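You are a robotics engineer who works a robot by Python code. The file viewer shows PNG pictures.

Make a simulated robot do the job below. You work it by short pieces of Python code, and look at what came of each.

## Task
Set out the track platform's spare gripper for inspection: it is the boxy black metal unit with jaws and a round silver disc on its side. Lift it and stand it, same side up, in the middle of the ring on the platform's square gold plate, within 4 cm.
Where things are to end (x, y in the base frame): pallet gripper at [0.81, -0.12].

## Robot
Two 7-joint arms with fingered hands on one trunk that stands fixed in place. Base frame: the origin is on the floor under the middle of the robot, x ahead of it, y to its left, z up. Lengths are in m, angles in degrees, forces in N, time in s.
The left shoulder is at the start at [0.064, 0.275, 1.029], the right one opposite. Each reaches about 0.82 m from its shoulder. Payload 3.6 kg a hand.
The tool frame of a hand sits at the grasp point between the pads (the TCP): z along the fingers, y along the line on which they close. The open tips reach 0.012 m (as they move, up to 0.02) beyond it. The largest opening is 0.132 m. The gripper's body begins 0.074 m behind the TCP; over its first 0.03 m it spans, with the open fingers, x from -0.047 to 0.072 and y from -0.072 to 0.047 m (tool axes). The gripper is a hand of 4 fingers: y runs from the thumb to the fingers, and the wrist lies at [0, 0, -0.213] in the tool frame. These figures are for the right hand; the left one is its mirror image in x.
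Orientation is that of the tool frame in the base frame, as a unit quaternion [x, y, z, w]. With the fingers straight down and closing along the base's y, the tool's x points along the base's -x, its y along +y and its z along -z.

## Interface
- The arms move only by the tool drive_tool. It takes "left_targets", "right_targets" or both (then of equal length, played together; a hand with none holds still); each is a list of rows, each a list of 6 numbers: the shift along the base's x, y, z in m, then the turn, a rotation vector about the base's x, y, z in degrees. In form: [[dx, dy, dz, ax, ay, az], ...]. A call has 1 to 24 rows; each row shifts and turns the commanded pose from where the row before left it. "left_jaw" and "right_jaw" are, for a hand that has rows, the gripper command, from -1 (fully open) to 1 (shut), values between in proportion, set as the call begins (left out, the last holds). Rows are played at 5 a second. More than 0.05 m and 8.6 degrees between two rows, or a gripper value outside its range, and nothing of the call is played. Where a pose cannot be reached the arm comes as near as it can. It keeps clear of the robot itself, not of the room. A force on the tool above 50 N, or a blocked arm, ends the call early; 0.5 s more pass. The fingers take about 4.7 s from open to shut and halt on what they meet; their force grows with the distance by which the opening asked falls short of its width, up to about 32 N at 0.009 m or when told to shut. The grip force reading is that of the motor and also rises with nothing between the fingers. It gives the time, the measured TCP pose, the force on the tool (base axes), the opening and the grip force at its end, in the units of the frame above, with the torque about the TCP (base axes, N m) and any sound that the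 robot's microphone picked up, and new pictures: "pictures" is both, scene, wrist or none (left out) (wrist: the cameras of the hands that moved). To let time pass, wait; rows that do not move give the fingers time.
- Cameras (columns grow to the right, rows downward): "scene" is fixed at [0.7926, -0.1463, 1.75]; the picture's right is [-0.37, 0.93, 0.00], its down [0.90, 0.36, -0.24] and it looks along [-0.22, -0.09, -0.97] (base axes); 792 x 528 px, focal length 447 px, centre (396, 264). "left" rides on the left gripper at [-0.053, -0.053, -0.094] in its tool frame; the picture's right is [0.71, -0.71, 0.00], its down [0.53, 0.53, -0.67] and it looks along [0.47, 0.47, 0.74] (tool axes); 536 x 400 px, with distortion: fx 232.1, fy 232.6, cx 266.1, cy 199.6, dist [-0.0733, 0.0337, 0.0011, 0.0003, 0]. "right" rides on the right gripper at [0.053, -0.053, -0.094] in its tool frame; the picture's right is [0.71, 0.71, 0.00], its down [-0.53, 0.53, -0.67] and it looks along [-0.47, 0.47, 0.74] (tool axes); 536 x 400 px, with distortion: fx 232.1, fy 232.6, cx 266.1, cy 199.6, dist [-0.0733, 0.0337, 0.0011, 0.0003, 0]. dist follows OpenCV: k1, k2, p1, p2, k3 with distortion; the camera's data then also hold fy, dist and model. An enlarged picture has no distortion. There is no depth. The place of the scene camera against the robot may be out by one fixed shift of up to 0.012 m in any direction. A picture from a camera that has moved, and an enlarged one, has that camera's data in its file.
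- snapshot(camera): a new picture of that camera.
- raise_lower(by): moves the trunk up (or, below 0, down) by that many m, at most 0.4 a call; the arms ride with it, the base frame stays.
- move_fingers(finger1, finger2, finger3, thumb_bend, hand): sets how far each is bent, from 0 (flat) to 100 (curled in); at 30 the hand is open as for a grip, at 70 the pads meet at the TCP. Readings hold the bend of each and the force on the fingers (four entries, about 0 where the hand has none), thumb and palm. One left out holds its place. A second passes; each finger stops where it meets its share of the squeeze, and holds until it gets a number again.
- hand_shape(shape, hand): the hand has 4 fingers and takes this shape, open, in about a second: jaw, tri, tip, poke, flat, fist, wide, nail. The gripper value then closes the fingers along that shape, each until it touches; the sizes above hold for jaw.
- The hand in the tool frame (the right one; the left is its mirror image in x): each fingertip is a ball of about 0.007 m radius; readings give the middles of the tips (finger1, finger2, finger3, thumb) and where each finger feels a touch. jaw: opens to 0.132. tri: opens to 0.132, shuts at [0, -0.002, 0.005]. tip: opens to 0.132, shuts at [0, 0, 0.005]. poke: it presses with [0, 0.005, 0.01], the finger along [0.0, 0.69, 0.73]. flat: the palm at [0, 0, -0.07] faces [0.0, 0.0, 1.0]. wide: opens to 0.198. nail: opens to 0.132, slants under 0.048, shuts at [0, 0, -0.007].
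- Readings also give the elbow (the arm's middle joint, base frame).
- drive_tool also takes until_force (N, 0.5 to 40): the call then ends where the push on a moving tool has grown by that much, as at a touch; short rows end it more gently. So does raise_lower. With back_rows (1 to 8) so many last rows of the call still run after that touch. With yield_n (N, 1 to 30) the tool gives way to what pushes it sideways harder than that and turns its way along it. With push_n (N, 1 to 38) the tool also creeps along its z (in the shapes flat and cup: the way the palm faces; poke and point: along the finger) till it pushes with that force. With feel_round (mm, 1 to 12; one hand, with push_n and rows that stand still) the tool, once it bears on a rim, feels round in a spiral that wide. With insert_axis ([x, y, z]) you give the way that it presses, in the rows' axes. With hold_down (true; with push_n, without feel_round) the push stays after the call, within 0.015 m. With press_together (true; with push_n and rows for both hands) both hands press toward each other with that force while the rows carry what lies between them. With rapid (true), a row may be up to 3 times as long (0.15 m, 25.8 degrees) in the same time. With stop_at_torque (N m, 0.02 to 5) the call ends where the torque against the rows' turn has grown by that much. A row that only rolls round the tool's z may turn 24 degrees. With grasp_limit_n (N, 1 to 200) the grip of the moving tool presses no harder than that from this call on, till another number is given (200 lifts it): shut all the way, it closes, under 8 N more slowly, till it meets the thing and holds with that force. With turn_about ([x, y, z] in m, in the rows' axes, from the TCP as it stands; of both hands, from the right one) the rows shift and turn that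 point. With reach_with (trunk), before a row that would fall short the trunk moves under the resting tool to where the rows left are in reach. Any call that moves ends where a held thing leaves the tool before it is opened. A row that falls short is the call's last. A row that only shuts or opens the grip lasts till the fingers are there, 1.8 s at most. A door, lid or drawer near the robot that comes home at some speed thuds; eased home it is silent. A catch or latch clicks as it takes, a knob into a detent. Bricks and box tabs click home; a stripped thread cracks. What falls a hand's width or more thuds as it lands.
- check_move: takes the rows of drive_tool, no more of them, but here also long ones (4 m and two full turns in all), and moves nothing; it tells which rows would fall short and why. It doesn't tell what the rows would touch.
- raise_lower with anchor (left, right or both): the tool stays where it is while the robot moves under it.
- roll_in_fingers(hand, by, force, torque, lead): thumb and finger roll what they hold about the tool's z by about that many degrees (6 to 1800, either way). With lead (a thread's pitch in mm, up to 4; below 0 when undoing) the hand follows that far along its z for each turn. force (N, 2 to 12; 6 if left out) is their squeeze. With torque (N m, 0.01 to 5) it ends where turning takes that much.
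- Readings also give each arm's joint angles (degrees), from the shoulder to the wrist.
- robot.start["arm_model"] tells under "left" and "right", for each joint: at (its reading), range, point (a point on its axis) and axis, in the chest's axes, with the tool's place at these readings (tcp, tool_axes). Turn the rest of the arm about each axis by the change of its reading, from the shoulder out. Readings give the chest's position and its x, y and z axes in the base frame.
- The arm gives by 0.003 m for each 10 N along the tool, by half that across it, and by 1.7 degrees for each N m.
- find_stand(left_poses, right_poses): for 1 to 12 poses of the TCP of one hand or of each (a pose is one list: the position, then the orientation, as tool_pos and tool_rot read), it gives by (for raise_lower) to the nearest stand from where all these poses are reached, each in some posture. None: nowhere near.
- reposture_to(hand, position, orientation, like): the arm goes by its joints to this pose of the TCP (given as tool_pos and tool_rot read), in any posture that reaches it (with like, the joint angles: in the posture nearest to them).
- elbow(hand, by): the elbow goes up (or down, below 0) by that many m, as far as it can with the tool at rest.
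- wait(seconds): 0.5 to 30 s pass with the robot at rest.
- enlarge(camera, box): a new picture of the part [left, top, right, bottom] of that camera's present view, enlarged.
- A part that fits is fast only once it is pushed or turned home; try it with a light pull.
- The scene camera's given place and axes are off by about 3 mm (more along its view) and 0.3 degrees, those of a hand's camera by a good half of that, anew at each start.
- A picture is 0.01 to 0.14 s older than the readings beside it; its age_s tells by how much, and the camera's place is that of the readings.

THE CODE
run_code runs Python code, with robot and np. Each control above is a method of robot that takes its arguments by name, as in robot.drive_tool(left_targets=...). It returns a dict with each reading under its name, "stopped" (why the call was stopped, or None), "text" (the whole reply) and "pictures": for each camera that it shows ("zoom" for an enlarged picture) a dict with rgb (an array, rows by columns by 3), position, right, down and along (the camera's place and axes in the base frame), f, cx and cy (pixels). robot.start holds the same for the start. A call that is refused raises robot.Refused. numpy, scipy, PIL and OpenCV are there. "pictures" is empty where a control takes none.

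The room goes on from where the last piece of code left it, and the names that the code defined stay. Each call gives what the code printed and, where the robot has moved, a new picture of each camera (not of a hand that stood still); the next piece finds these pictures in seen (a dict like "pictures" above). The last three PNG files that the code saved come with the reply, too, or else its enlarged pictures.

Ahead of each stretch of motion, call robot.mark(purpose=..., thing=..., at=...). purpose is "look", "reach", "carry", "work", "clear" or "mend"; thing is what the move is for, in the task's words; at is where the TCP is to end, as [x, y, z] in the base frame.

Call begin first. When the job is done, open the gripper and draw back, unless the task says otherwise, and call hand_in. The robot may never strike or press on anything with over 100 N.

Request:
begin()

```text
The code runs in /workdir/runs/start0.
time: 0.0
left_tool_pos: [0.4165, -0.0425, 0.9626]
left_tool_rot: [0.0, 1.0, -0.001, -0.001]
left_ft_force: [0.5, 0.7, -0.3]
left_wrist_torque: [0.01, -0.01, 0.0]
left_width: 0.1322
left_grasp_force: 0.1
left_shape: jaw
left_bend: [30.0, 30.0, 30.0, 30.0]
left_finger forces: [0.0, 0.0, 0.0, 0.0, 0.1, 0.0]
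left_fingertips: [[-0.0736, -0.0003, 0.0048], [-0.0005, 0.0735, 0.005], [0.0733, 0.0003, 0.0044], [-0.0001, -0.0734, 0.0054]]
left_joint angles: [108.7, 20.4, -60.7, 80.5, -79.3, 104.1, -4.4]
left_elbow: [0.3679, 0.2304, 1.1039]
right_tool_pos: [0.3553, -0.4427, 0.9529]
right_tool_rot: [0.001, 1.0, 0.001, -0.002]
right_ft_force: [-0.4, 0.3, 0.5]
right_wrist_torque: [0.0, -0.02, -0.01]
right_width: 0.132
right_grasp_force: 0.1
right_shape: jaw
right_bend: [30.0, 30.0, 30.0, 30.0]
right_finger forces: [0.0, 0.1, 0.1, 0.0, 0.0, 0.1]
right_fingertips: [[0.0723, -0.0009, 0.0047], [0.0008, 0.0722, 0.0042], [-0.0721, -0.0006, 0.0066], [-0.0005, -0.0731, 0.0051]]
right_joint angles: [41.4, 100.2, -10.8, 114.5, -69.5, 105.5, 125.6]
right_elbow: [0.1132, -0.5795, 1.0824]
trunk travel left (down, up): [-0.283, 0.392]
chest position: [0.024, 0.0003, 1.0067]
chest axes: [[0.994, -0.0006, -0.1092], [0.0006, 1.0, 0.0], [0.1092, -0.0001, 0.994]]
at 0 s; pictures: scene, right, left
```

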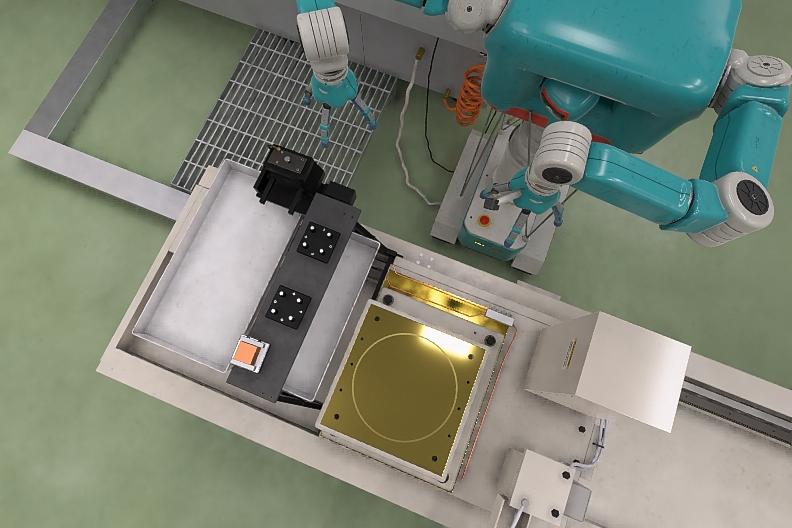

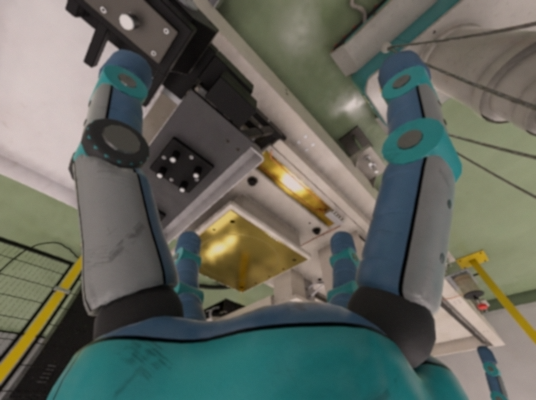

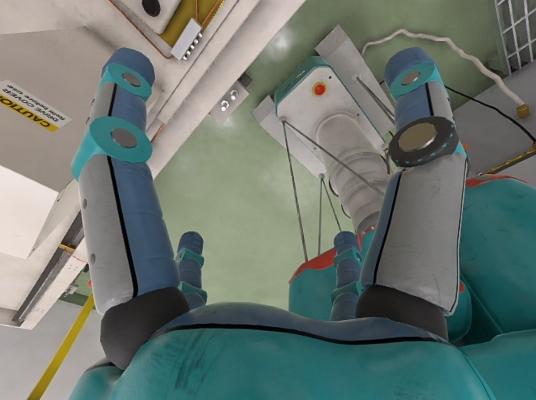

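```python
from PIL import Image
print(robot.start.keys())
for k,v in robot.start['pictures'].items():
    print(k,{a:b for a,b in v.items() if a!='rgb'})
z=robot.enlarge(camera='scene',box=[230,120,380,240])
z1=z['pictures']['zoom']; print({a:b for a,b in z1.items() if a!='rgb'}, z1['rgb'].shape)
Image.fromarray(z1['rgb']).save('a.png')
z=robot.enlarge(camera='right',box=[40,0,300,190])
z2=z['pictures']['zoom']; print({a:b for a,b in z2.items() if a!='rgb'}, z2['rgb'].shape)
Image.fromarray(z2['rgb']).save('b.png')
z=robot.enlarge(camera='scene',box=[100,120,560,500])
z3=z['pictures']['zoom']; print({a:b for a,b in z3.items() if a!='rgb'}, z3['rgb'].shape)
Image.fromarray(z3['rgb']).save('c.png')
```

```text
dict_keys(['stopped', 'text', 'time', 'left_tool_pos', 'left_tool_rot', 'left_ft_force', 'left_wrist_torque', 'left_width', 'left_grasp_force', 'left_shape', 'left_bend', 'left_finger forces', 'left_fingertips', 'left_joint angles', 'left_elbow', 'right_tool_pos', 'right_tool_rot', 'right_ft_force', 'right_wrist_torque', 'right_width', 'right_grasp_force', 'right_shape', 'right_bend', 'right_finger forces', 'right_fingertips', 'right_joint angles', 'right_elbow', 'trunk travel left (down, up)', 'chest position', 'chest axes', 'pictures', 'arm_model'])
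scene {'position': array([ 0.7926, -0.1463,  1.75  ]), 'right': array([-0.3741,  0.9274,  0.    ]), 'down': array([ 0.9002,  0.3632, -0.2401]), 'along': array([-0.2227, -0.0898, -0.9707]), 'f': 446.8, 'cx': 396.0, 'cy': 264.0, 'age_s': 0.028}
right {'position': array([ 0.3002, -0.4946,  1.0473]), 'right': array([-0.7078,  0.7065,  0.0015]), 'down': array([0.5263, 0.5258, 0.6683]), 'along': array([ 0.4713,  0.4738, -0.744 ]), 'f': 232.1, 'cx': 266.1, 'cy': 199.6, 'fy': 232.6, 'dist': array([-0.0733,  0.0337,  0.0011,  0.0003,  0.    ]), 'model': 'radial', 'age_s': 0.021}
left {'position': array([ 0.4707, -0.0939,  1.0577]), 'right': array([-7.072e-01, -7.070e-01,  2.000e-04]), 'down': array([-0.5267,  0.5271,  0.667 ]), 'along': array([-0.4716,  0.4716, -0.7451]), 'f': 232.1, 'cx': 266.1, 'cy': 199.6, 'fy': 232.6, 'dist': array([-0.0733,  0.0337,  0.0011,  0.0003,  0.    ]), 'model': 'radial', 'age_s': 0.051}
{'position': array([ 0.7926, -0.1463,  1.75  ]), 'right': array([-0.3741,  0.9274,  0.    ]), 'down': array([ 0.9002,  0.3632, -0.2401]), 'along': array([-0.2227, -0.0898, -0.9707]), 'f': 1965.8, 'cx': 796.4, 'cy': 633.6, 'age_s': 0.028} (528, 792, 3)
{'position': array([ 0.3002, -0.4946,  1.0473]), 'right': array([-0.7078,  0.7065,  0.0015]), 'down': array([0.5263, 0.5258, 0.6683]), 'along': array([ 0.4713,  0.4738, -0.744 ]), 'f': 458.9, 'cx': 466.2, 'cy': 411.7, 'age_s': 0.021} (396, 536, 3)
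{'position': array([ 0.7926, -0.1463,  1.75  ]), 'right': array([-0.3741,  0.9274,  0.    ]), 'down': array([ 0.9002,  0.3632, -0.2401]), 'along': array([-0.2227, -0.0898, -0.9707]), 'f': 620.8, 'cx': 487.7, 'cy': 200.1, 'age_s': 0.028} (528, 792, 3)
at 0 s; pictures: a.png, b.png, c.png
```

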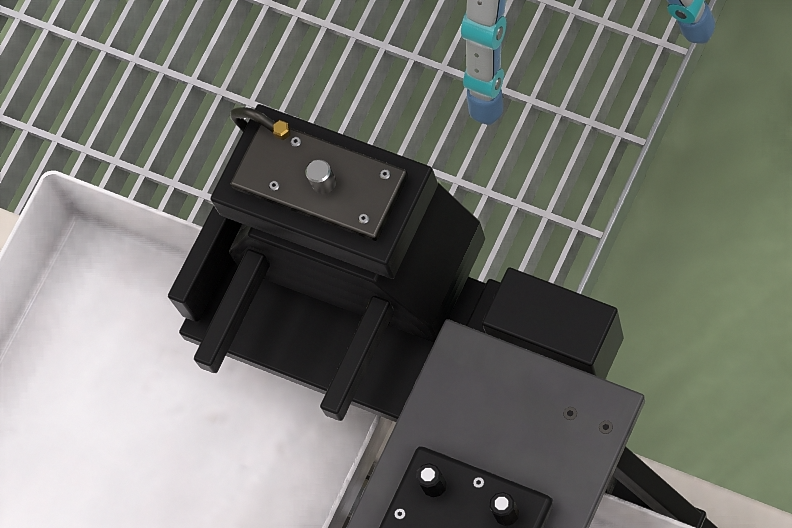

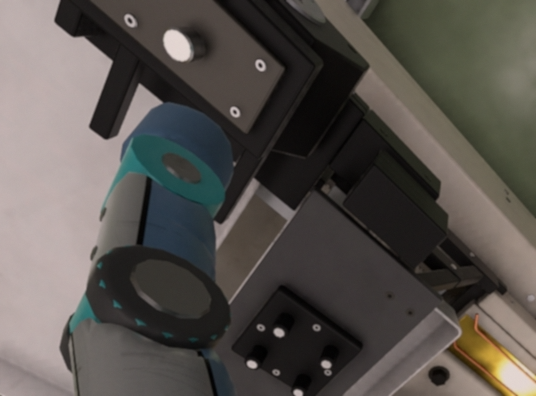

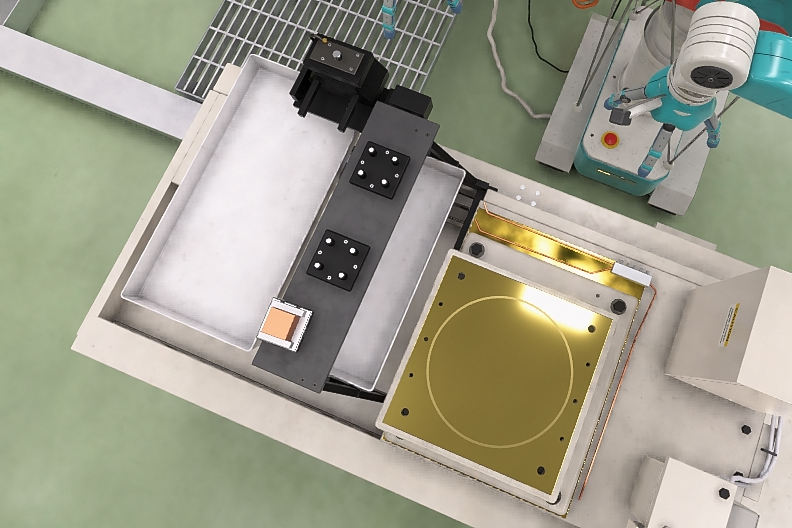

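```python
def ray(c,u,v):
    x=(u-c['cx'])/c['f']; y=(v-c['cy'])/c.get('fy',c['f'])
    if 'dist' in c:
        import cv2
        K=np.array([[c['f'],0,c['cx']],[0,c['fy'],c['cy']],[0,0,1]])
        x,y=cv2.undistortPoints(np.array([[[u,v]]],float),K,np.array(c['dist'],float))[0,0]
    d=np.array(c['along'])+x*np.array(c['right'])+y*np.array(c['down'])
    return np.array(c['position']),d/np.linalg.norm(d)
def tri(*obs):
    A=np.zeros((3,3));b=np.zeros(3);rs=[]
    for c,u,v in obs:
        o,d=ray(c,u,v);M=np.eye(3)-np.outer(d,d);A+=M;b+=M@o;rs.append((M,o))
    p=np.linalg.solve(A,b)
    return p.round(4),[round(float(np.linalg.norm(M@(p-o))),4) for M,o in rs]
def onz(c,u,v,z):
    o,d=ray(c,u,v);return (o+d*(z-o[2])/d[2]).round(4)
def proj(c,p):
    q=np.array(p)-c['position'];zz=q@c['along']
    x=q@c['right']/zz;y=q@c['down']/zz
    if 'dist' in c:
        k1,k2,p1,p2,k3=c['dist'];r=x*x+y*y;s=1+k1*r+k2*r*r
        x,y=x*s+2*p1*x*y+p2*(r+2*x*x),y*s+p1*(r+2*y*y)+2*p2*x*y
    return np.array([c['cx']+c['f']*x,c['cy']+c.get('fy',c['f'])*y])
def bright(im,g=0.5,s=1):
    a=(255*(im/255.)**g).astype(np.uint8);I=Image.fromarray(a)
    return I.resize((int(I.width*s),int(I.height*s)),Image.LANCZOS)
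print('pin',tri((z1,318,171),(z2,178,45)))
print('s1',tri((z1,385,174),(z2,261,66)))
print('s2',tri((z1,364,218),(z2,235,112)))
print('s3',tri((z1,274,185),(z2,131,21)))
print('peg',tri((z1,428,474),(z2,279,331)),tri((z1,502,503),(z2,326,364)))
print('plate screws',tri((z1,570,413),(z2,390,296)),tri((z1,605,427),(z2,410,312)))
za=robot.enlarge(camera='scene',box=[245,135,345,225])['pictures']['zoom']
bright(za['rgb'],0.5,1.5).save('a.png')
zb=robot.enlarge(camera='right',box=[60,0,240,134])['pictures']['zoom']
bright(zb['rgb'],0.5,2).save('b.png')
bright(robot.start['pictures']['right']['rgb'],0.6,2).save('c.png')
```

```text
pin (array([ 0.4161, -0.5858,  0.748 ]), [0.0, 0.0])
s1 (array([ 0.3985, -0.555 ,  0.7347]), [0.0007, 0.0007])
s2 (array([ 0.428 , -0.5544,  0.7359]), [0.0004, 0.0004])
s3 (array([ 0.4284, -0.6108,  0.7353]), [0.0001, 0.0001])
peg (array([ 0.5494, -0.4608,  0.7262]), [0.001, 0.001]) (array([ 0.5495, -0.4158,  0.7276]), [0.0013, 0.0013])
plate screws (array([ 0.4777, -0.4099,  0.6946]), [0.0022, 0.0022]) (array([ 0.4777, -0.3881,  0.6942]), [0.0023, 0.0023])
at 0 s; pictures: a.png, b.png, c.png
```

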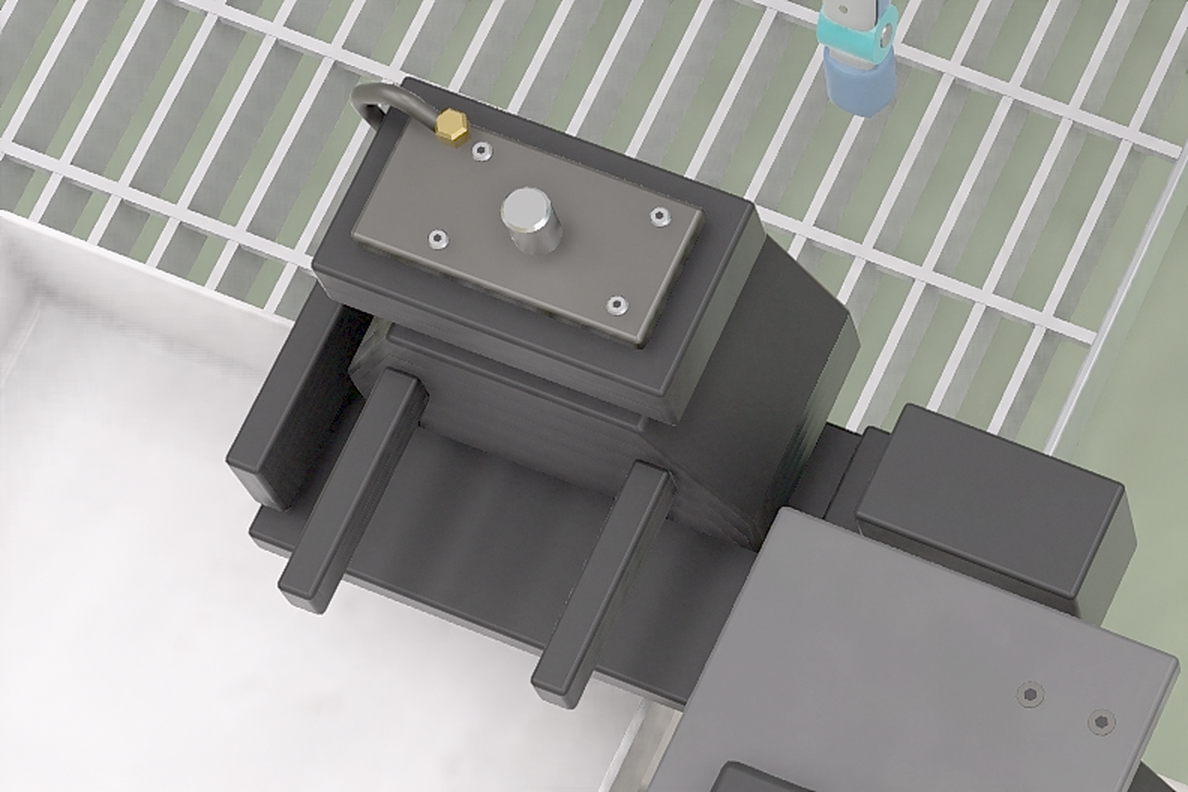

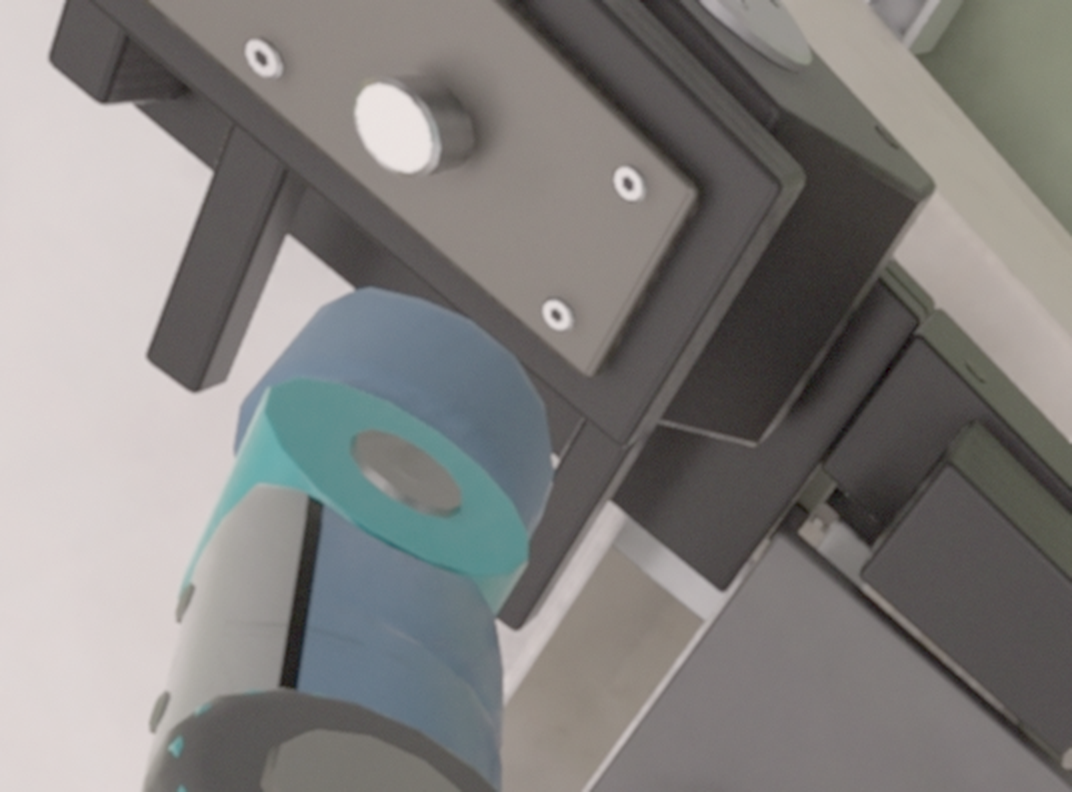

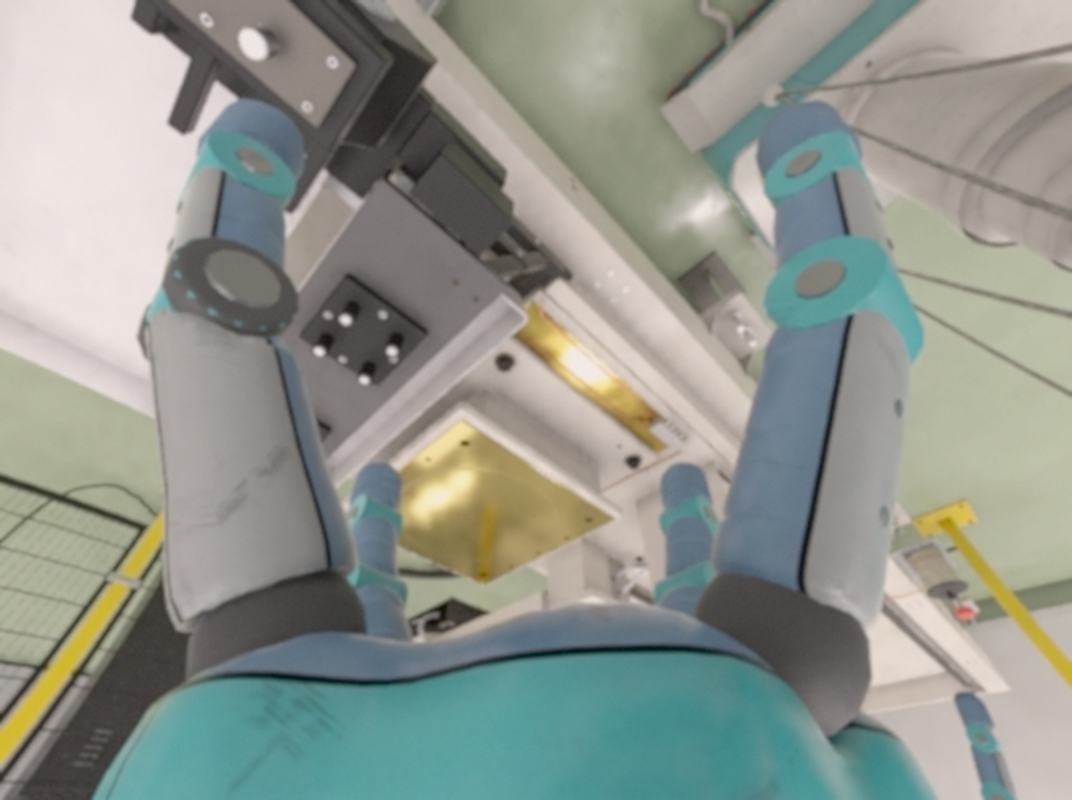

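```python
A=lambda u,v:(za,u/1.5,v/1.5)
B=lambda u,v:(zb,u/2,v/2)
print('cap BR',tri(A(752,202),B(780,183)))
print('cap FR',tri(A(664,393),B(622,443)))
print('grey BR',tri(A(703,208),B(695,192)),'FR',tri(A(641,342),B(592,375)))
print('body BR bottom',tri(A(850,315),B(930,190)),tri(A(860,342),B(930,190)))
print('body FR bottom',tri(A(755,548),B(757,443)))
print('jaw L tip',tri(A(279,585),B(148,355)),tri(A(314,598),B(195,390)))
print('jaw R tip',tri(A(568,697),B(512,628)))
print('side L tip',tri(A(227,459),B(52,62)),tri(A(259,471),B(104,98)))
print('blk',tri(A(908,405),B(950,460)),tri(A(858,516),B(865,578)))
print('long plate corner',tri(A(785,508),B(780,535)))
for n,p in dict(BL=(406,77),BR=(752,202),FR=(664,393),FL=(313,262)).items(): print(n,onz(*A(*p),0.729))
zg=robot.enlarge(camera='scene',box=[300,270,530,500])['pictures']['zoom']
bright(zg['rgb'],0.8,1.5).save('a.png')
zh=robot.enlarge(camera='right',box=[190,160,350,300])['pictures']['zoom']
bright(zh['rgb'],0.8,2).save('b.png')
zi=robot.enlarge(camera='left',box=[100,0,260,120])['pictures']['zoom']
bright(zi['rgb'],0.8,2).save('c.png')
```

```text
cap BR (array([ 0.3803, -0.5363,  0.724 ]), [0.0012, 0.0012])
cap FR (array([ 0.4444, -0.5346,  0.7265]), [0.0004, 0.0004])
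grey BR (array([ 0.3909, -0.5457,  0.7327]), [0.0006, 0.0006]) FR (array([ 0.4346, -0.545 ,  0.7319]), [0.0005, 0.0005])
body BR bottom (array([ 0.3738, -0.5196,  0.6519]), [0.0024, 0.0024]) (array([ 0.3759, -0.5193,  0.6373]), [0.0011, 0.0011])
body FR bottom (array([ 0.4531, -0.5179,  0.6482]), [0.0005, 0.0005])
jaw L tip (array([ 0.5264, -0.6294,  0.6846]), [0.0004, 0.0004]) (array([ 0.5262, -0.6186,  0.6846]), [0.0007, 0.0007])
jaw R tip (array([ 0.5263, -0.5376,  0.6845]), [0.0006, 0.0006])
side L tip (array([ 0.4914, -0.6701,  0.6654]), [0.0004, 0.0004]) (array([ 0.4909, -0.6605,  0.6638]), [0.0005, 0.0005])
blk (array([ 0.4075, -0.4804,  0.6883]), [0.0018, 0.0018]) (array([ 0.4454, -0.479 ,  0.6903]), [0.0018, 0.0018])
long plate corner (array([ 0.4515, -0.5001,  0.6907]), [0.001, 0.001])
BL [ 0.3841 -0.6438  0.729 ]
BR [ 0.3827 -0.5356  0.729 ]
FR [ 0.4453 -0.5341  0.729 ]
FL [ 0.4461 -0.6431  0.729 ]
at 0 s; pictures: a.png, b.png, c.png
```

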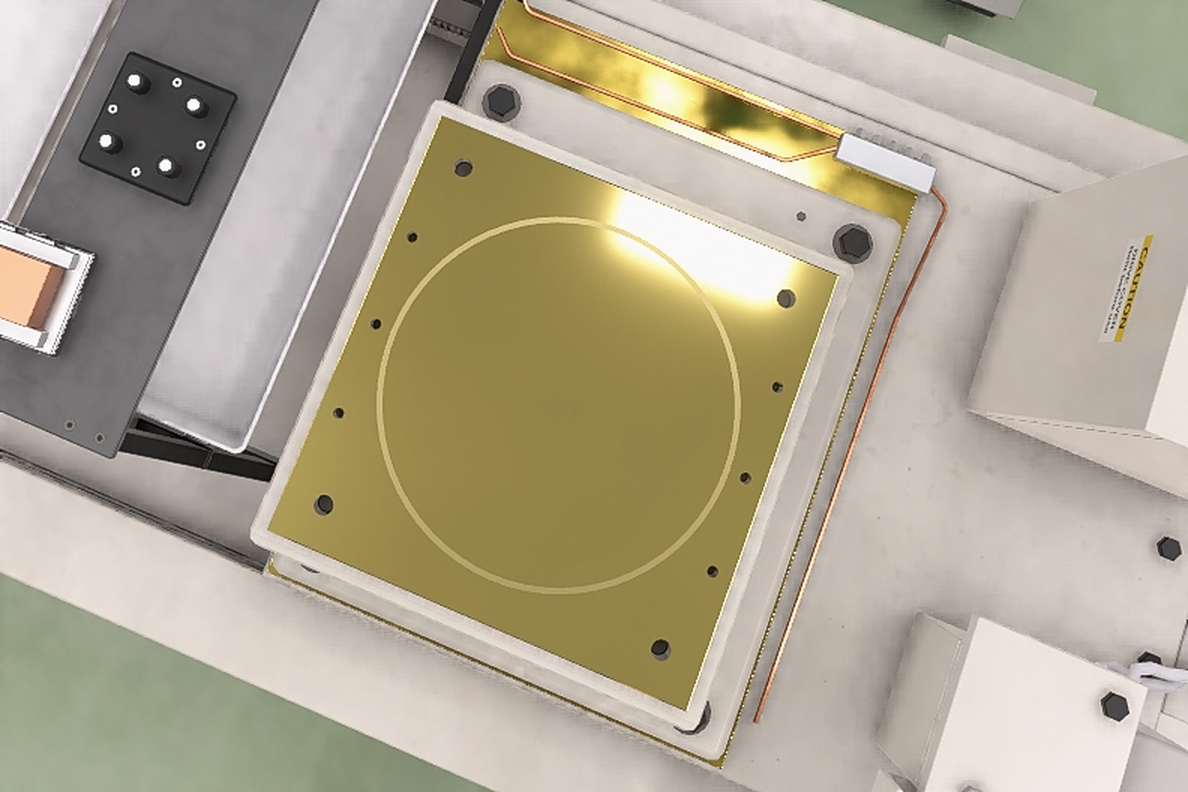

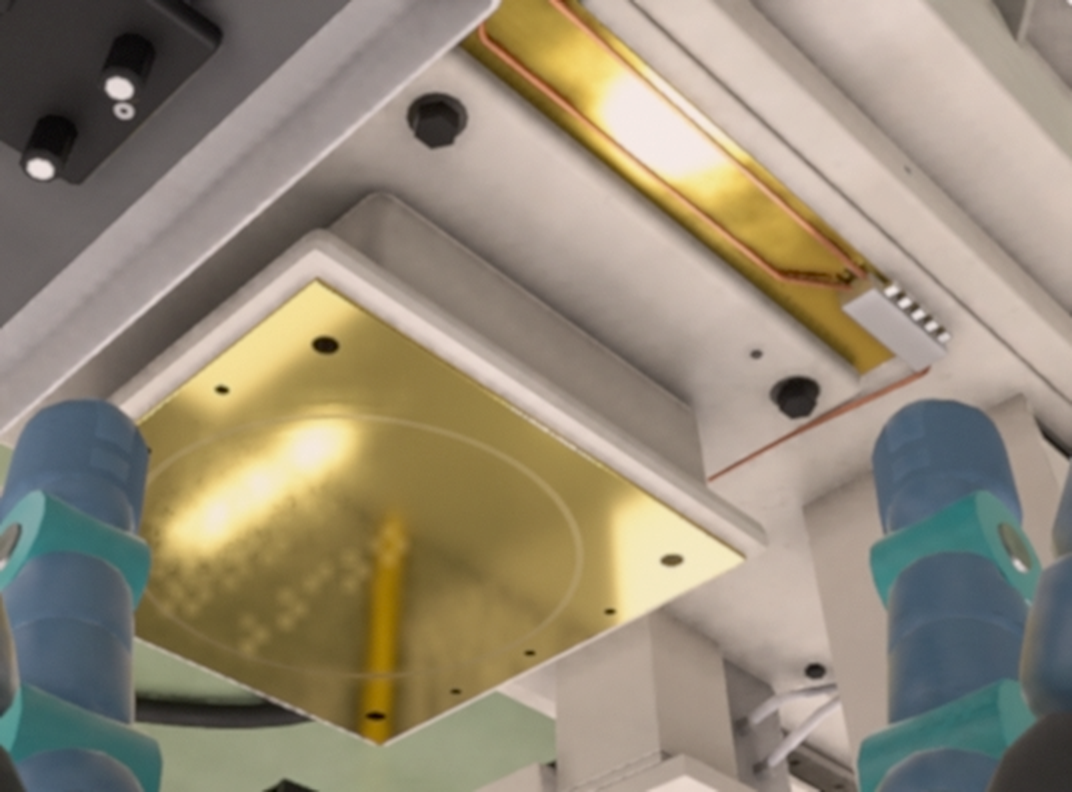

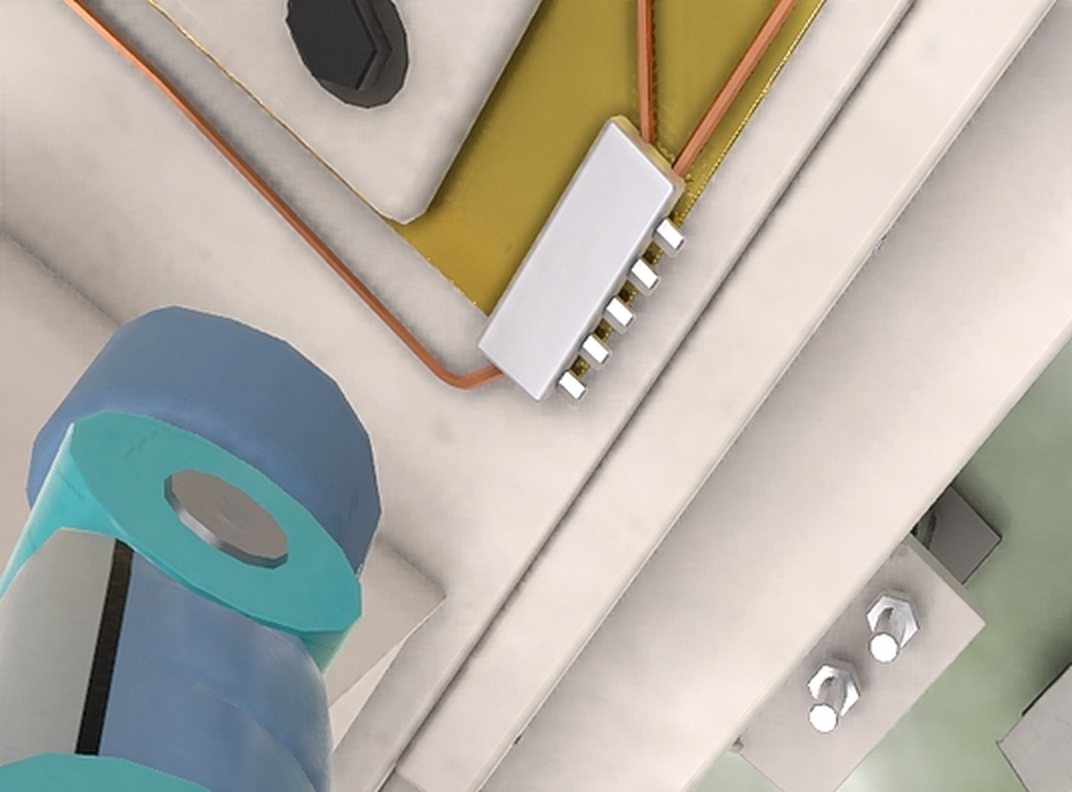

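```python
G=lambda u,v:(zg,u/1.5,v/1.5)
H=lambda u,v:(zh,u/2,v/2)
for a,b in [((443,116),(317,279)),((839,275),(745,558)),((686,710),(381,745)),((463,167),(325,345)),((786,298),(671,560)),((660,649),(375,716)),((412,237),(222,390)),((777,387),(609,611))]:
    print(tri(G(*a),H(*b)))
for z in (0.62,0.64,0.66): print(onz(*G(559,405),z))
print(robot.start['arm_model']['right'])
from scipy.spatial.transform import Rotation as R
def down(yaw): # yaw about base z from the start orientation
    return (R.from_euler('z',yaw,degrees=True)*R.from_quat([0,1,0,0]))
for yaw in (0,45,90,-45,-90):
    q=list(down(yaw).as_quat())
    for p in ([0.414,-0.589,0.70],[0.80,-0.12,0.72],[0.80,-0.12,0.80]):
        try: print(yaw,p,robot.find_stand(right_poses=[p+q])['text'])
        except Exception as e: print(e)
```

```text
(array([ 0.6538, -0.2681,  0.6287]), [0.0019, 0.0019])
(array([0.6526, 0.0395, 0.6318]), [0.0031, 0.0031])
(array([0.9622, 0.0388, 0.6337]), [0.0029, 0.0029])
(array([ 0.6829, -0.2396,  0.6315]), [0.0022, 0.0022])
(array([0.6821, 0.0098, 0.6332]), [0.0032, 0.0032])
(array([0.9333, 0.0088, 0.6345]), [0.0026, 0.0026])
(array([ 0.7434, -0.2544,  0.6316]), [0.002, 0.002])
(array([0.7423, 0.0246, 0.6331]), [0.0031, 0.0031])
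[ 0.8133 -0.1147  0.62  ]
[ 0.8129 -0.1152  0.64  ]
[ 0.8126 -0.1158  0.66  ]
{'at': [41.35, 100.24, -10.81, 114.53, -69.45, 105.53, 125.61], 'range': [[-66.0, 170.0], [-23.0, 147.0], [-147.0, 147.0], [2.0, 144.0], [-164.0, 164.0], [-115.0, 115.0], [-172.0, 172.0]], 'point': [[0.0189, -0.2145, 0.0014], [0.0321, -0.2811, 0.0062], [0.0396, -0.3724, 0.0256], [0.0821, -0.5803, 0.0847], [0.1636, -0.5524, 0.1284], [0.3104, -0.4424, 0.1972], [0.3164, -0.4424, 0.1426]], 'axis': [[-0.0003, -0.9553, 0.2956], [-0.75, -0.1953, -0.6319], [0.0797, -0.9752, 0.2067], [-0.5043, 0.1394, 0.8522], [0.7491, 0.5615, 0.3515], [-0.5792, 0.8127, -0.0638], [0.1091, -0.0002, -0.994]], 'slides': [False, False, False, False, False, False, False], 'tcp': [0.3336, -0.4424, -0.0144], 'tool_axes': [[-0.994, -0.0005, -0.1091], [-0.0005, 1.0, -0.0003], [0.1091, -0.0002, -0.994]]}
0 [0.414, -0.589, 0.7] by: 0.0
0 [0.8, -0.12, 0.72] by: None
0 [0.8, -0.12, 0.8] by: None
45 [0.414, -0.589, 0.7] by: 0.0
45 [0.8, -0.12, 0.72] by: None
45 [0.8, -0.12, 0.8] by: None
90 [0.414, -0.589, 0.7] by: 0.0
90 [0.8, -0.12, 0.72] by: None
90 [0.8, -0.12, 0.8] by: None
-45 [0.414, -0.589, 0.7] by: 0.0
-45 [0.8, -0.12, 0.72] by: None
-45 [0.8, -0.12, 0.8] by: None
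-90 [0.414, -0.589, 0.7] by: 0.0
-90 [0.8, -0.12, 0.72] by: None
-90 [0.8, -0.12, 0.8] by: None
at 0 s; pictures: scene
```

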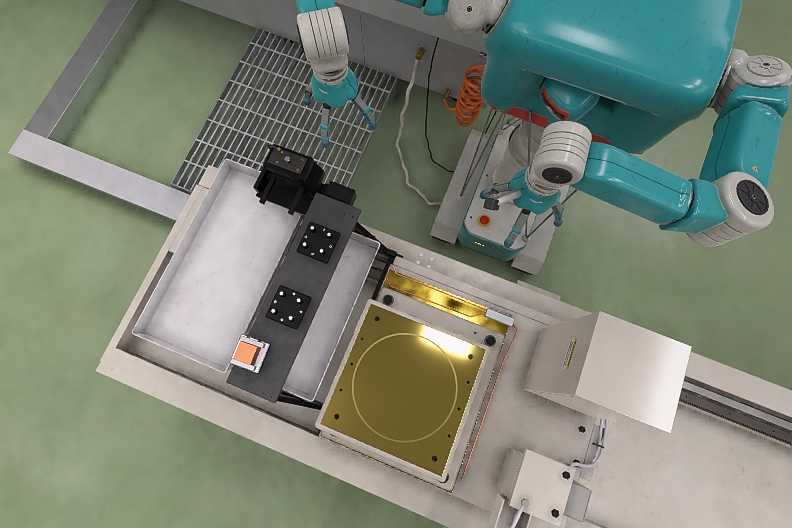

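```python
def ori(yaw,tilt,head=0):
    # yaw about tool axis, then lean fingers toward +x, then heading about base z
    return R.from_euler('z',head,degrees=True)*R.from_euler('y',-tilt,degrees=True)*down(yaw)
for x in (0.70,0.74,0.76,0.78,0.80):
    row=[]
    for tilt in (0,5,10,15,20,25,30,40):
        q=list(ori(0,tilt).as_quat())
        r=robot.find_stand(right_poses=[[x,-0.12,0.70]+q,[x,-0.12,0.74]+q])
        row.append((tilt,r.get('by')))
    print(x,row)
def onx(c,u,v,x,ax=0):
    o,d=ray(c,u,v);return (o+d*(x-o[ax])/d[ax]).round(4)
for n,p in dict(bodytopL=(390,335),bodytopR=(643,425),Lcorner=(352,370),botL=(422,428),botR=(755,548),jawrootL=(388,369),jawrootR=(670,473)).items(): print(n,onx(*A(*p),0.453))
print('cap bottom',onx(*A(675,424),0.445),onx(*A(330,298),0.445))
print('jaw tip bottom',onx(*A(575,709),0.526))
print('side bottom',onx(*A(283,512),0.491))
print('shelf',tri(A(249,532),B(135,105)), onx(*A(249,532),0.495),onx(*A(680,700),0.495))
print(onz(*B(720,590),0.635),onz(*B(615,500),0.635),onz(*B(290,235),0.635),onz(*A(680,700),0.635),onz(*A(249,532),0.635))
```

```text
0.7 [(0, None), (5, None), (10, None), (15, None), (20, -0.2), (25, -0.2), (30, -0.2), (40, -0.2)]
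0.74 [(0, None), (5, None), (10, None), (15, None), (20, None), (25, None), (30, -0.2), (40, -0.2)]
0.76 [(0, None), (5, None), (10, None), (15, None), (20, None), (25, None), (30, None), (40, -0.2)]
0.78 [(0, None), (5, None), (10, None), (15, None), (20, None), (25, None), (30, None), (40, -0.2)]
0.8 [(0, None), (5, None), (10, None), (15, None), (20, None), (25, None), (30, None), (40, None)]
bodytopL [ 0.453  -0.6204  0.7132]
bodytopR [ 0.453  -0.5394  0.7188]
Lcorner [ 0.453  -0.646   0.6692]
botL [ 0.453  -0.6315  0.6397]
botR [ 0.453  -0.5187  0.6473]
jawrootL [ 0.453  -0.6301  0.6827]
jawrootR [ 0.453  -0.5382  0.6863]
cap bottom [ 0.445  -0.536   0.7058] [ 0.445  -0.6472  0.701 ]
jaw tip bottom [ 0.526  -0.5376  0.6733]
side bottom [ 0.491  -0.6629  0.6304]
shelf (array([ 0.5018, -0.668 ,  0.6342]), [0.0001, 0.0001]) [ 0.495  -0.68    0.6083] [ 0.495  -0.5327  0.6077]
[ 0.5013 -0.5042  0.635 ] [ 0.5006 -0.5395  0.635 ] [ 0.5017 -0.6308  0.635 ] [ 0.5021 -0.5235  0.635 ] [ 0.502  -0.6675  0.635 ]
at 0 s; pictures: scene
```

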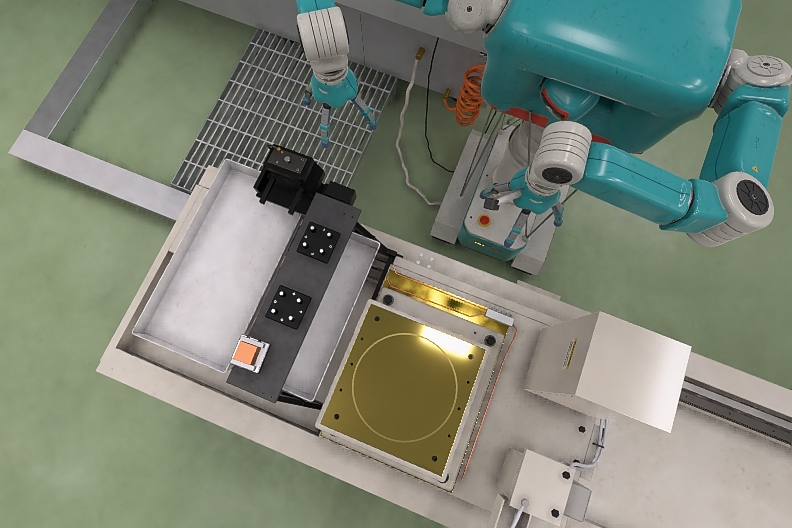

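```python
import time
def fs(poses,hand='right'):
    return robot.find_stand(**{hand+'_poses':poses}).get('by')
t=time.time()
for yaw in (0,90,-90,180):
  for tilt in (35,40,45,50,60,75,90):
    row=[]
    for x in (0.77,0.79,0.81,0.83):
        q=list(ori(yaw,tilt,10).as_quat())
        row.append((x,fs([[x,-0.12,0.70]+q,[x,-0.12,0.73]+q])))
    q=list(ori(yaw,tilt,0).as_quat())
    print(yaw,tilt,row,'pick',fs([[0.414,-0.585,0.70]+q]))
print(time.time()-t)
```

```text
0 35 [(0.77, -0.2), (0.79, None), (0.81, None), (0.83, None)] pick 0.0
0 40 [(0.77, -0.2), (0.79, None), (0.81, None), (0.83, None)] pick 0.0
0 45 [(0.77, -0.2), (0.79, -0.2), (0.81, None), (0.83, None)] pick 0.0
0 50 [(0.77, -0.2), (0.79, -0.2), (0.81, -0.2), (0.83, None)] pick 0.0
0 60 [(0.77, -0.2), (0.79, -0.2), (0.81, -0.2), (0.83, -0.2)] pick 0.0
0 75 [(0.77, -0.2), (0.79, -0.2), (0.81, -0.2), (0.83, -0.2)] pick 0.0
0 90 [(0.77, -0.2), (0.79, -0.2), (0.81, -0.2), (0.83, -0.2)] pick 0.0
90 35 [(0.77, -0.2), (0.79, None), (0.81, None), (0.83, None)] pick 0.0
90 40 [(0.77, -0.2), (0.79, None), (0.81, None), (0.83, None)] pick 0.0
90 45 [(0.77, -0.2), (0.79, -0.2), (0.81, None), (0.83, None)] pick 0.0
90 50 [(0.77, -0.2), (0.79, -0.2), (0.81, -0.2), (0.83, None)] pick 0.0
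90 60 [(0.77, -0.2), (0.79, -0.2), (0.81, -0.2), (0.83, -0.2)] pick 0.0
90 75 [(0.77, -0.2), (0.79, -0.2), (0.81, -0.2), (0.83, -0.2)] pick 0.0
90 90 [(0.77, -0.2), (0.79, -0.2), (0.81, -0.2), (0.83, -0.2)] pick 0.0
-90 35 [(0.77, -0.2), (0.79, None), (0.81, None), (0.83, None)] pick 0.0
-90 40 [(0.77, -0.2), (0.79, None), (0.81, None), (0.83, None)] pick 0.0
-90 45 [(0.77, -0.2), (0.79, -0.2), (0.81, None), (0.83, None)] pick 0.0
-90 50 [(0.77, -0.2), (0.79, -0.2), (0.81, -0.2), (0.83, None)] pick 0.0
-90 60 [(0.77, -0.2), (0.79, -0.2), (0.81, -0.2), (0.83, -0.2)] pick 0.0
-90 75 [(0.77, -0.2), (0.79, -0.2), (0.81, -0.2), (0.83, -0.2)] pick 0.0
-90 90 [(0.77, -0.2), (0.79, -0.2), (0.81, -0.2), (0.83, -0.2)] pick 0.0
180 35 [(0.77, -0.2), (0.79, None), (0.81, None), (0.83, None)] pick 0.0
180 40 [(0.77, -0.2), (0.79, None), (0.81, None), (0.83, None)] pick 0.0
180 45 [(0.77, -0.2), (0.79, -0.2), (0.81, None), (0.83, None)] pick 0.0
180 50 [(0.77, -0.2), (0.79, -0.2), (0.81, -0.2), (0.83, None)] pick 0.0
180 60 [(0.77, -0.2), (0.79, -0.2), (0.81, -0.2), (0.83, -0.2)] pick 0.0
180 75 [(0.77, -0.2), (0.79, -0.2), (0.81, -0.2), (0.83, -0.2)] pick 0.0
180 90 [(0.77, -0.2), (0.79, -0.2), (0.81, -0.2), (0.83, -0.2)] pick 0.0
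9.462538242340088
at 0 s; pictures: scene
```

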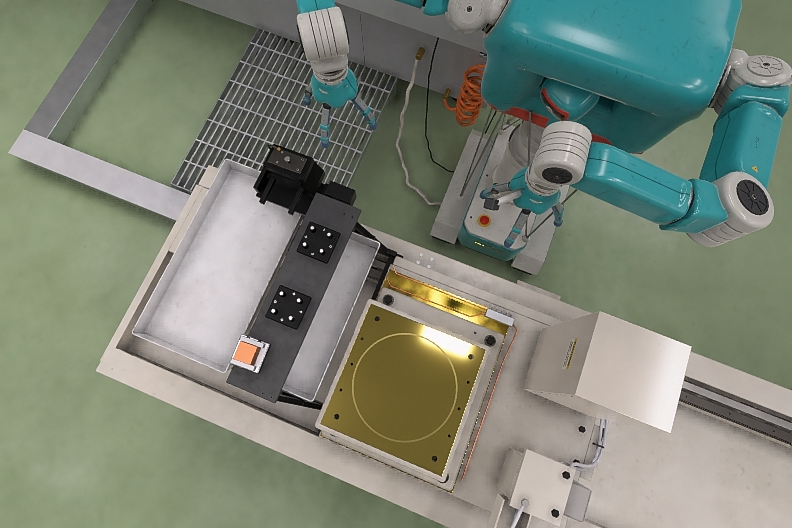

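```python
def rows_to(p0,R0,p1,R1,step=0.04,ang=7.0,n=None):
    d=np.array(p1,float)-np.array(p0,float); rv=(R1*R0.inv()).as_rotvec(degrees=True)
    if n is None: n=int(max(1,np.ceil(np.linalg.norm(d)/step),np.ceil(np.linalg.norm(rv)/ang)))
    return [list(map(float,np.r_[d/n,rv/n]))]*n
p0=np.array(robot.start['right_tool_pos']);R0=R.from_quat(robot.start['right_tool_rot'])
T=48
for h in (0.10,0.14,0.18):
    o=np.array([0,0,h])
    W=[(p0,R0),(o+[0.338,-0.587,0.782],ori(0,T)),(o+[0.412,-0.587,0.715],ori(0,T)),(o+[0.412,-0.587,0.85],ori(0,T)),
       (o+[0.62,-0.33,0.85],ori(0,T,5)),(o+[0.792,-0.12,0.78],ori(0,T,10)),(o+[0.792,-0.12,0.71],ori(0,T,10)),(o+[0.70,-0.136,0.80],ori(0,T,10))]
    rows=[]
    for a,b in zip(W[:-1],W[1:]): rows+=rows_to(*a,*b,n=3)
    print(h,robot.check_move(right_targets=rows)['text'])
# finger geometry from the hand camera
c=robot.start['pictures']['right']
ct=dict(c);ct.update(position=np.array([0.053,-0.053,-0.094]),right=R0.inv().apply(c['right']),down=R0.inv().apply(c['down']),along=R0.inv().apply(c['along']))
print(onx(ct,118,140,-0.011,1),onx(ct,124,80,-0.009,1),onx(ct,128,52,0,1),proj(ct,[0.073,0,0.005]))
```

```text
0.1 every row is in reach
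right fingertips at the last pose, as now bent (base frame): [[0.655, -0.143, 0.845], [0.689, -0.064, 0.899], [0.749, -0.126, 0.953], [0.715, -0.207, 0.899]]
0.14 every row is in reach
right fingertips at the last pose, as now bent (base frame): [[0.655, -0.143, 0.885], [0.689, -0.064, 0.939], [0.749, -0.126, 0.993], [0.715, -0.207, 0.939]]
0.18 every row is in reach
right fingertips at the last pose, as now bent (base frame): [[0.655, -0.143, 0.925], [0.689, -0.064, 0.979], [0.749, -0.126, 1.033], [0.715, -0.207, 0.979]]
[ 0.3118 -0.011  -0.3906] [ 0.1634 -0.009  -0.2822] [ 0.149   0.     -0.2945] [396.46135156  76.98384861]
at 0 s; pictures: scene
```

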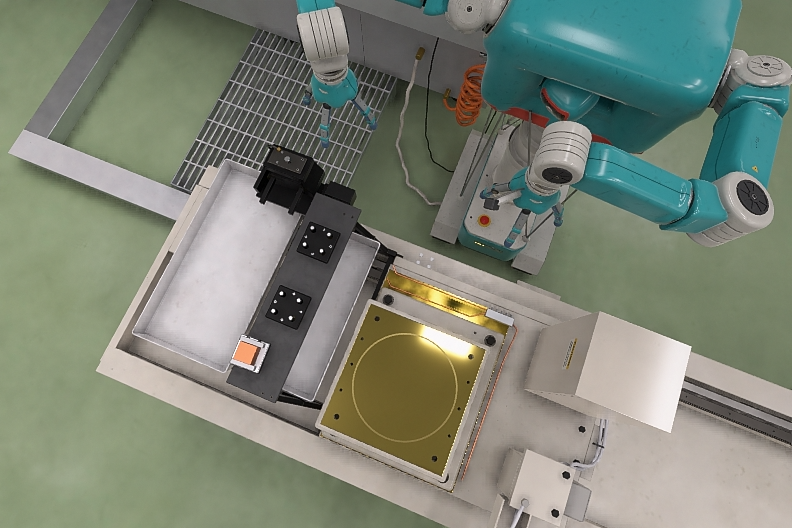

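```python
def pose(r): return np.array(r['right_tool_pos']),R.from_quat(r['right_tool_rot'])
def show(r):
    print('stopped',r['stopped'])
    for k in r:
        if k.startswith('right_') or k in('time','chest position','left_tool_pos','sound'): print(' ',k,r[k])
PRE=np.array([0.338,-0.587,0.783]);RG=ori(0,T)
robot.mark(purpose='reach',thing='spare gripper',at=list(PRE))
r=robot.raise_lower(by=-0.14); show(r)
p,Rr=pose(r)
rows=rows_to(p,Rr,PRE,RG,ang=6)
ck=robot.check_move(right_targets=rows)['text'];print(ck)
if r['stopped'] is None and 'every row is in reach' in ck:
    r=robot.drive_tool(right_targets=rows); show(r)
```

```text
stopped None
  time 2.3
  left_tool_pos [0.4178, -0.041, 0.8242]
  right_tool_pos [0.3535, -0.4432, 0.8133]
  right_tool_rot [0.001, 1.0, 0.001, -0.002]
  right_ft_force [-0.4, 0.6, 0.3]
  right_wrist_torque [-0.03, -0.02, -0.02]
  right_width 0.132
  right_grasp_force 0.0
  right_shape jaw
  right_bend [30.0, 30.0, 30.0, 30.0]
  right_finger forces [0.0, 0.0, 0.0, 0.0, 0.0, 0.1]
  right_fingertips [[0.0723, -0.0009, 0.0047], [0.0008, 0.0722, 0.0042], [-0.0721, -0.0006, 0.0066], [-0.0005, -0.0731, 0.0051]]
  right_joint angles [40.7, 132.7, -21.3, 119.7, -50.9, 79.1, 110.4]
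  right_elbow [0.0774, -0.5185, 1.0661]
  chest position [0.0535, 0.0003, 0.8671]
right hand would fall short: row 7, 8, 9 (row 7: joint 2 at its end (1 is at the shoulder); short by 0.016 m and 5.0 degrees; another posture of the arm reaches the last pose; with reach_with the robot looks for a place from which the rows are in reach)
right fingertips at the last pose, as now bent (base frame): [[0.294, -0.587, 0.727], [0.342, -0.514, 0.781], [0.39, -0.586, 0.835], [0.342, -0.659, 0.781]]
at 2 s; pictures: scene, right, left
```

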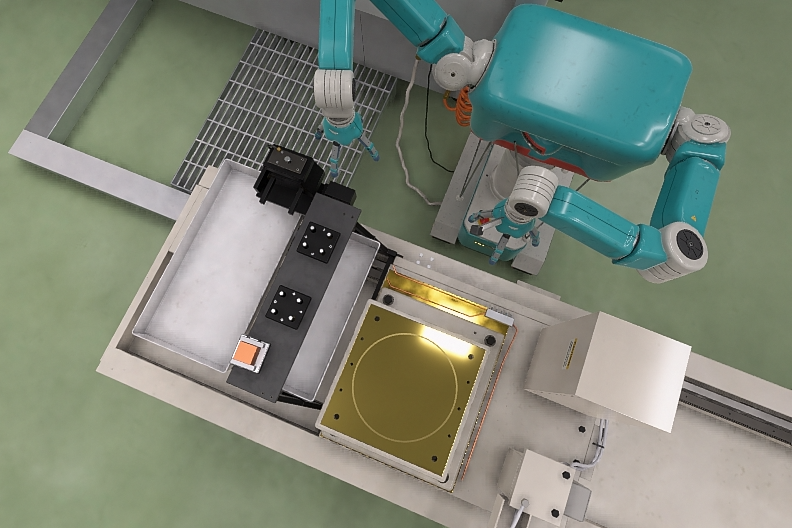

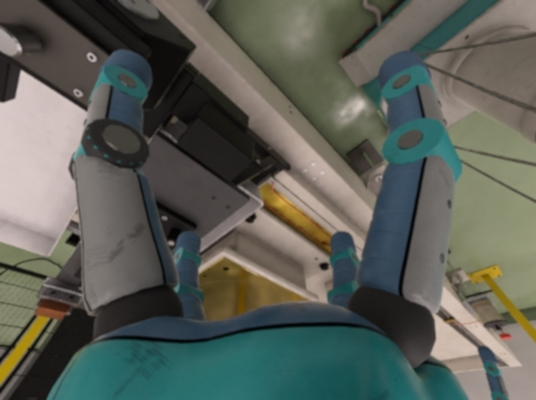

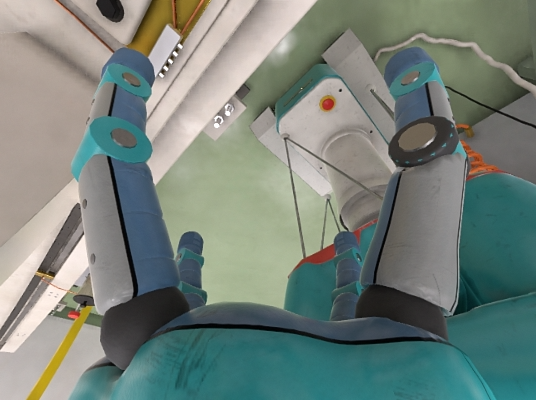

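```python
print(r['text'])
from scipy.optimize import least_squares
AM=robot.start['arm_model']['right']
def fk(q,rd):
    Rm=np.eye(3);t=np.zeros(3);pts=[]
    for i in range(7):
        a=np.array(AM['axis'][i]);a/=np.linalg.norm(a);pt=np.array(AM['point'][i])
        pts.append(Rm@pt+t)
        Ri=R.from_rotvec(a*np.radians(q[i]-AM['at'][i])).as_matrix()
        t=t+Rm@(pt-Ri@pt);Rm=Rm@Ri
    C=np.array(rd['chest axes']).T;cp=np.array(rd['chest position'])
    P=C@(Rm@np.array(AM['tcp'])+t)+cp
    return P,R.from_matrix(C@Rm@np.array(AM['tool_axes']).T),[C@x+cp for x in pts]
q0=np.array(r['right_joint angles'])
P,Rq,pts=fk(q0,r);print(P,Rq.as_quat(),pts[3])
lo,hi=np.array(AM['range']).T
def ik(p,Rt,rd,qi,ez):
    def f(q):
        P,Rq,pts=fk(q,rd)
        return np.r_[(P-p)*100,(Rq*Rt.inv()).as_rotvec()*30,(pts[3][2]-ez)*10]
    s=least_squares(f,np.clip(qi,lo+1,hi-1),bounds=(lo,hi));return s.x,s.cost
qi=q0
for ez in (1.05,1.0,0.95,0.9,0.85,0.8,0.75):
    q,cst=ik(PRE,RG,r,qi,ez);qi=q
    q2,c2=ik(np.array([0.412,-0.587,0.715]),RG,r,q,ez)
    print(ez,q.round(0),round(cst,4),fk(q,r)[2][3].round(3),'|',q2.round(0),round(c2,4))
for pre in ([0.36,-0.587,0.80],[0.37,-0.587,0.785],[0.38,-0.587,0.80],[0.35,-0.587,0.77]):
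    rows=rows_to(p,Rr,pre,RG,ang=6)+rows_to(pre,RG,[0.412,-0.587,0.715],RG)+rows_to([0.412,-0.587,0.715],RG,[0.412,-0.587,0.85],RG)
    print(pre,len(rows),robot.check_move(right_targets=rows)['text'].split('\n')[0])
```

```text
time: 2.3
left_tool_pos: [0.4178, -0.041, 0.8242]
left_tool_rot: [-0.001, 1.0, 0.0, -0.001]
left_ft_force: [-0.6, -0.2, -1.2]
left_wrist_torque: [-0.02, 0.0, 0.03]
left_width: 0.1322
left_grasp_force: 0.1
left_shape: jaw
left_bend: [30.0, 30.0, 30.0, 30.0]
left_finger forces: [0.1, 0.0, 0.0, 0.1, 0.0, 0.0]
left_fingertips: [[-0.0736, -0.0003, 0.0048], [-0.0005, 0.0735, 0.005], [0.0733, 0.0003, 0.0044], [-0.0001, -0.0734, 0.0054]]
left_joint angles: [117.3, 23.8, -60.7, 87.6, -77.0, 103.9, 2.4]
left_elbow: [0.4, 0.2368, 0.9664]
right_tool_pos: [0.3535, -0.4432, 0.8133]
right_tool_rot: [0.001, 1.0, 0.001, -0.002]
right_ft_force: [-0.4, 0.6, 0.3]
right_wrist_torque: [-0.03, -0.02, -0.02]
right_width: 0.132
right_grasp_force: 0.0
right_shape: jaw
right_bend: [30.0, 30.0, 30.0, 30.0]
right_finger forces: [0.0, 0.0, 0.0, 0.0, 0.0, 0.1]
right_fingertips: [[0.0723, -0.0009, 0.0047], [0.0008, 0.0722, 0.0042], [-0.0721, -0.0006, 0.0066], [-0.0005, -0.0731, 0.0051]]
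right_joint angles: [40.7, 132.7, -21.3, 119.7, -50.9, 79.1, 110.4]
right_elbow: [0.0774, -0.5185, 1.0661]
trunk travel left (down, up): [-0.143, 0.532]
chest position: [0.0535, 0.0003, 0.8671]
chest axes: [[0.9666, -0.0005, -0.2563], [0.0005, 1.0, 0.0], [0.2563, -0.0001, 0.9666]]
[ 0.35191998 -0.44255398  0.81626995] [ 6.21336560e-04  9.99999576e-01  3.87624314e-04 -5.58505900e-04] [ 0.07590862 -0.52100347  1.0658041 ]
1.05 [ 74. 147. -90. 121. -32.  21.  48.] 4.9737 [-0.04  -0.51   1.034] | [ 49. 135. -78. 121.  46.   7. -25.] 0.0
1.0 [ 76. 147. -90. 121. -36.  22.  51.] 5.0074 [-0.043 -0.512  1.029] | [ 81. 135. -99. 121. -68.  11.  81.] 0.0
0.95 [ 79. 147. -91. 121. -40.  23.  55.] 5.2639 [-0.046 -0.514  1.023] | [ 106.  138. -114.  120.  -85.   23.   90.] 0.0
0.9 [ 81. 147. -92. 121. -44.  24.  58.] 5.7418 [-0.048 -0.516  1.018] | [ 124.  143. -123.  120.  -92.   34.   91.] 0.0
0.85 [ 83. 147. -93. 121. -48.  26.  61.] 6.4397 [-0.051 -0.518  1.012] | [ 135.  147. -127.  119.  -96.   41.   90.] 0.0104
0.8 [ 86. 147. -93. 121. -51.  27.  64.] 7.3567 [-0.053 -0.52   1.005] | [ 135.  147. -127.  119.  -96.   42.   90.] 0.204
0.75 [ 88. 147. -94. 121. -54.  28.  66.] 8.4923 [-0.055 -0.522  0.999] | [ 136.  147. -127.  119.  -96.   42.   90.] 0.6423
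[0.36, -0.587, 0.8] 16 right hand would fall short: row 8, 9 (row 8: joint 2 at its end (1 is at the shoulder); short by 0.016 m and 5.0 degrees; another posture of the arm reaches the last pose; with reach_with the robot looks for a place from which the rows are in reach)
[0.37, -0.587, 0.785] 16 right hand would fall short: row 8, 9 (row 8: joint 2 at its end (1 is at the shoulder); short by 0.007 m and 2.0 degrees; another posture of the arm reaches the last pose; with reach_with the robot looks for a place from which the rows are in reach)
[0.38, -0.587, 0.8] 16 right hand would fall short: row 9 (row 9: joint 2 at its end (1 is at the shoulder); short by 0.007 m and 3.0 degrees; another posture of the arm reaches the last pose; with reach_with the robot looks for a place from which the rows are in reach)
[0.35, -0.587, 0.77] 16 right hand would fall short: row 7, 8, 9 (row 7: joint 2 at its end (1 is at the shoulder); short by 0.009 m and 3.0 degrees; another posture of the arm reaches the last pose; with reach_with the robot looks for a place from which the rows are in reach)
at 2 s; pictures: scene
```

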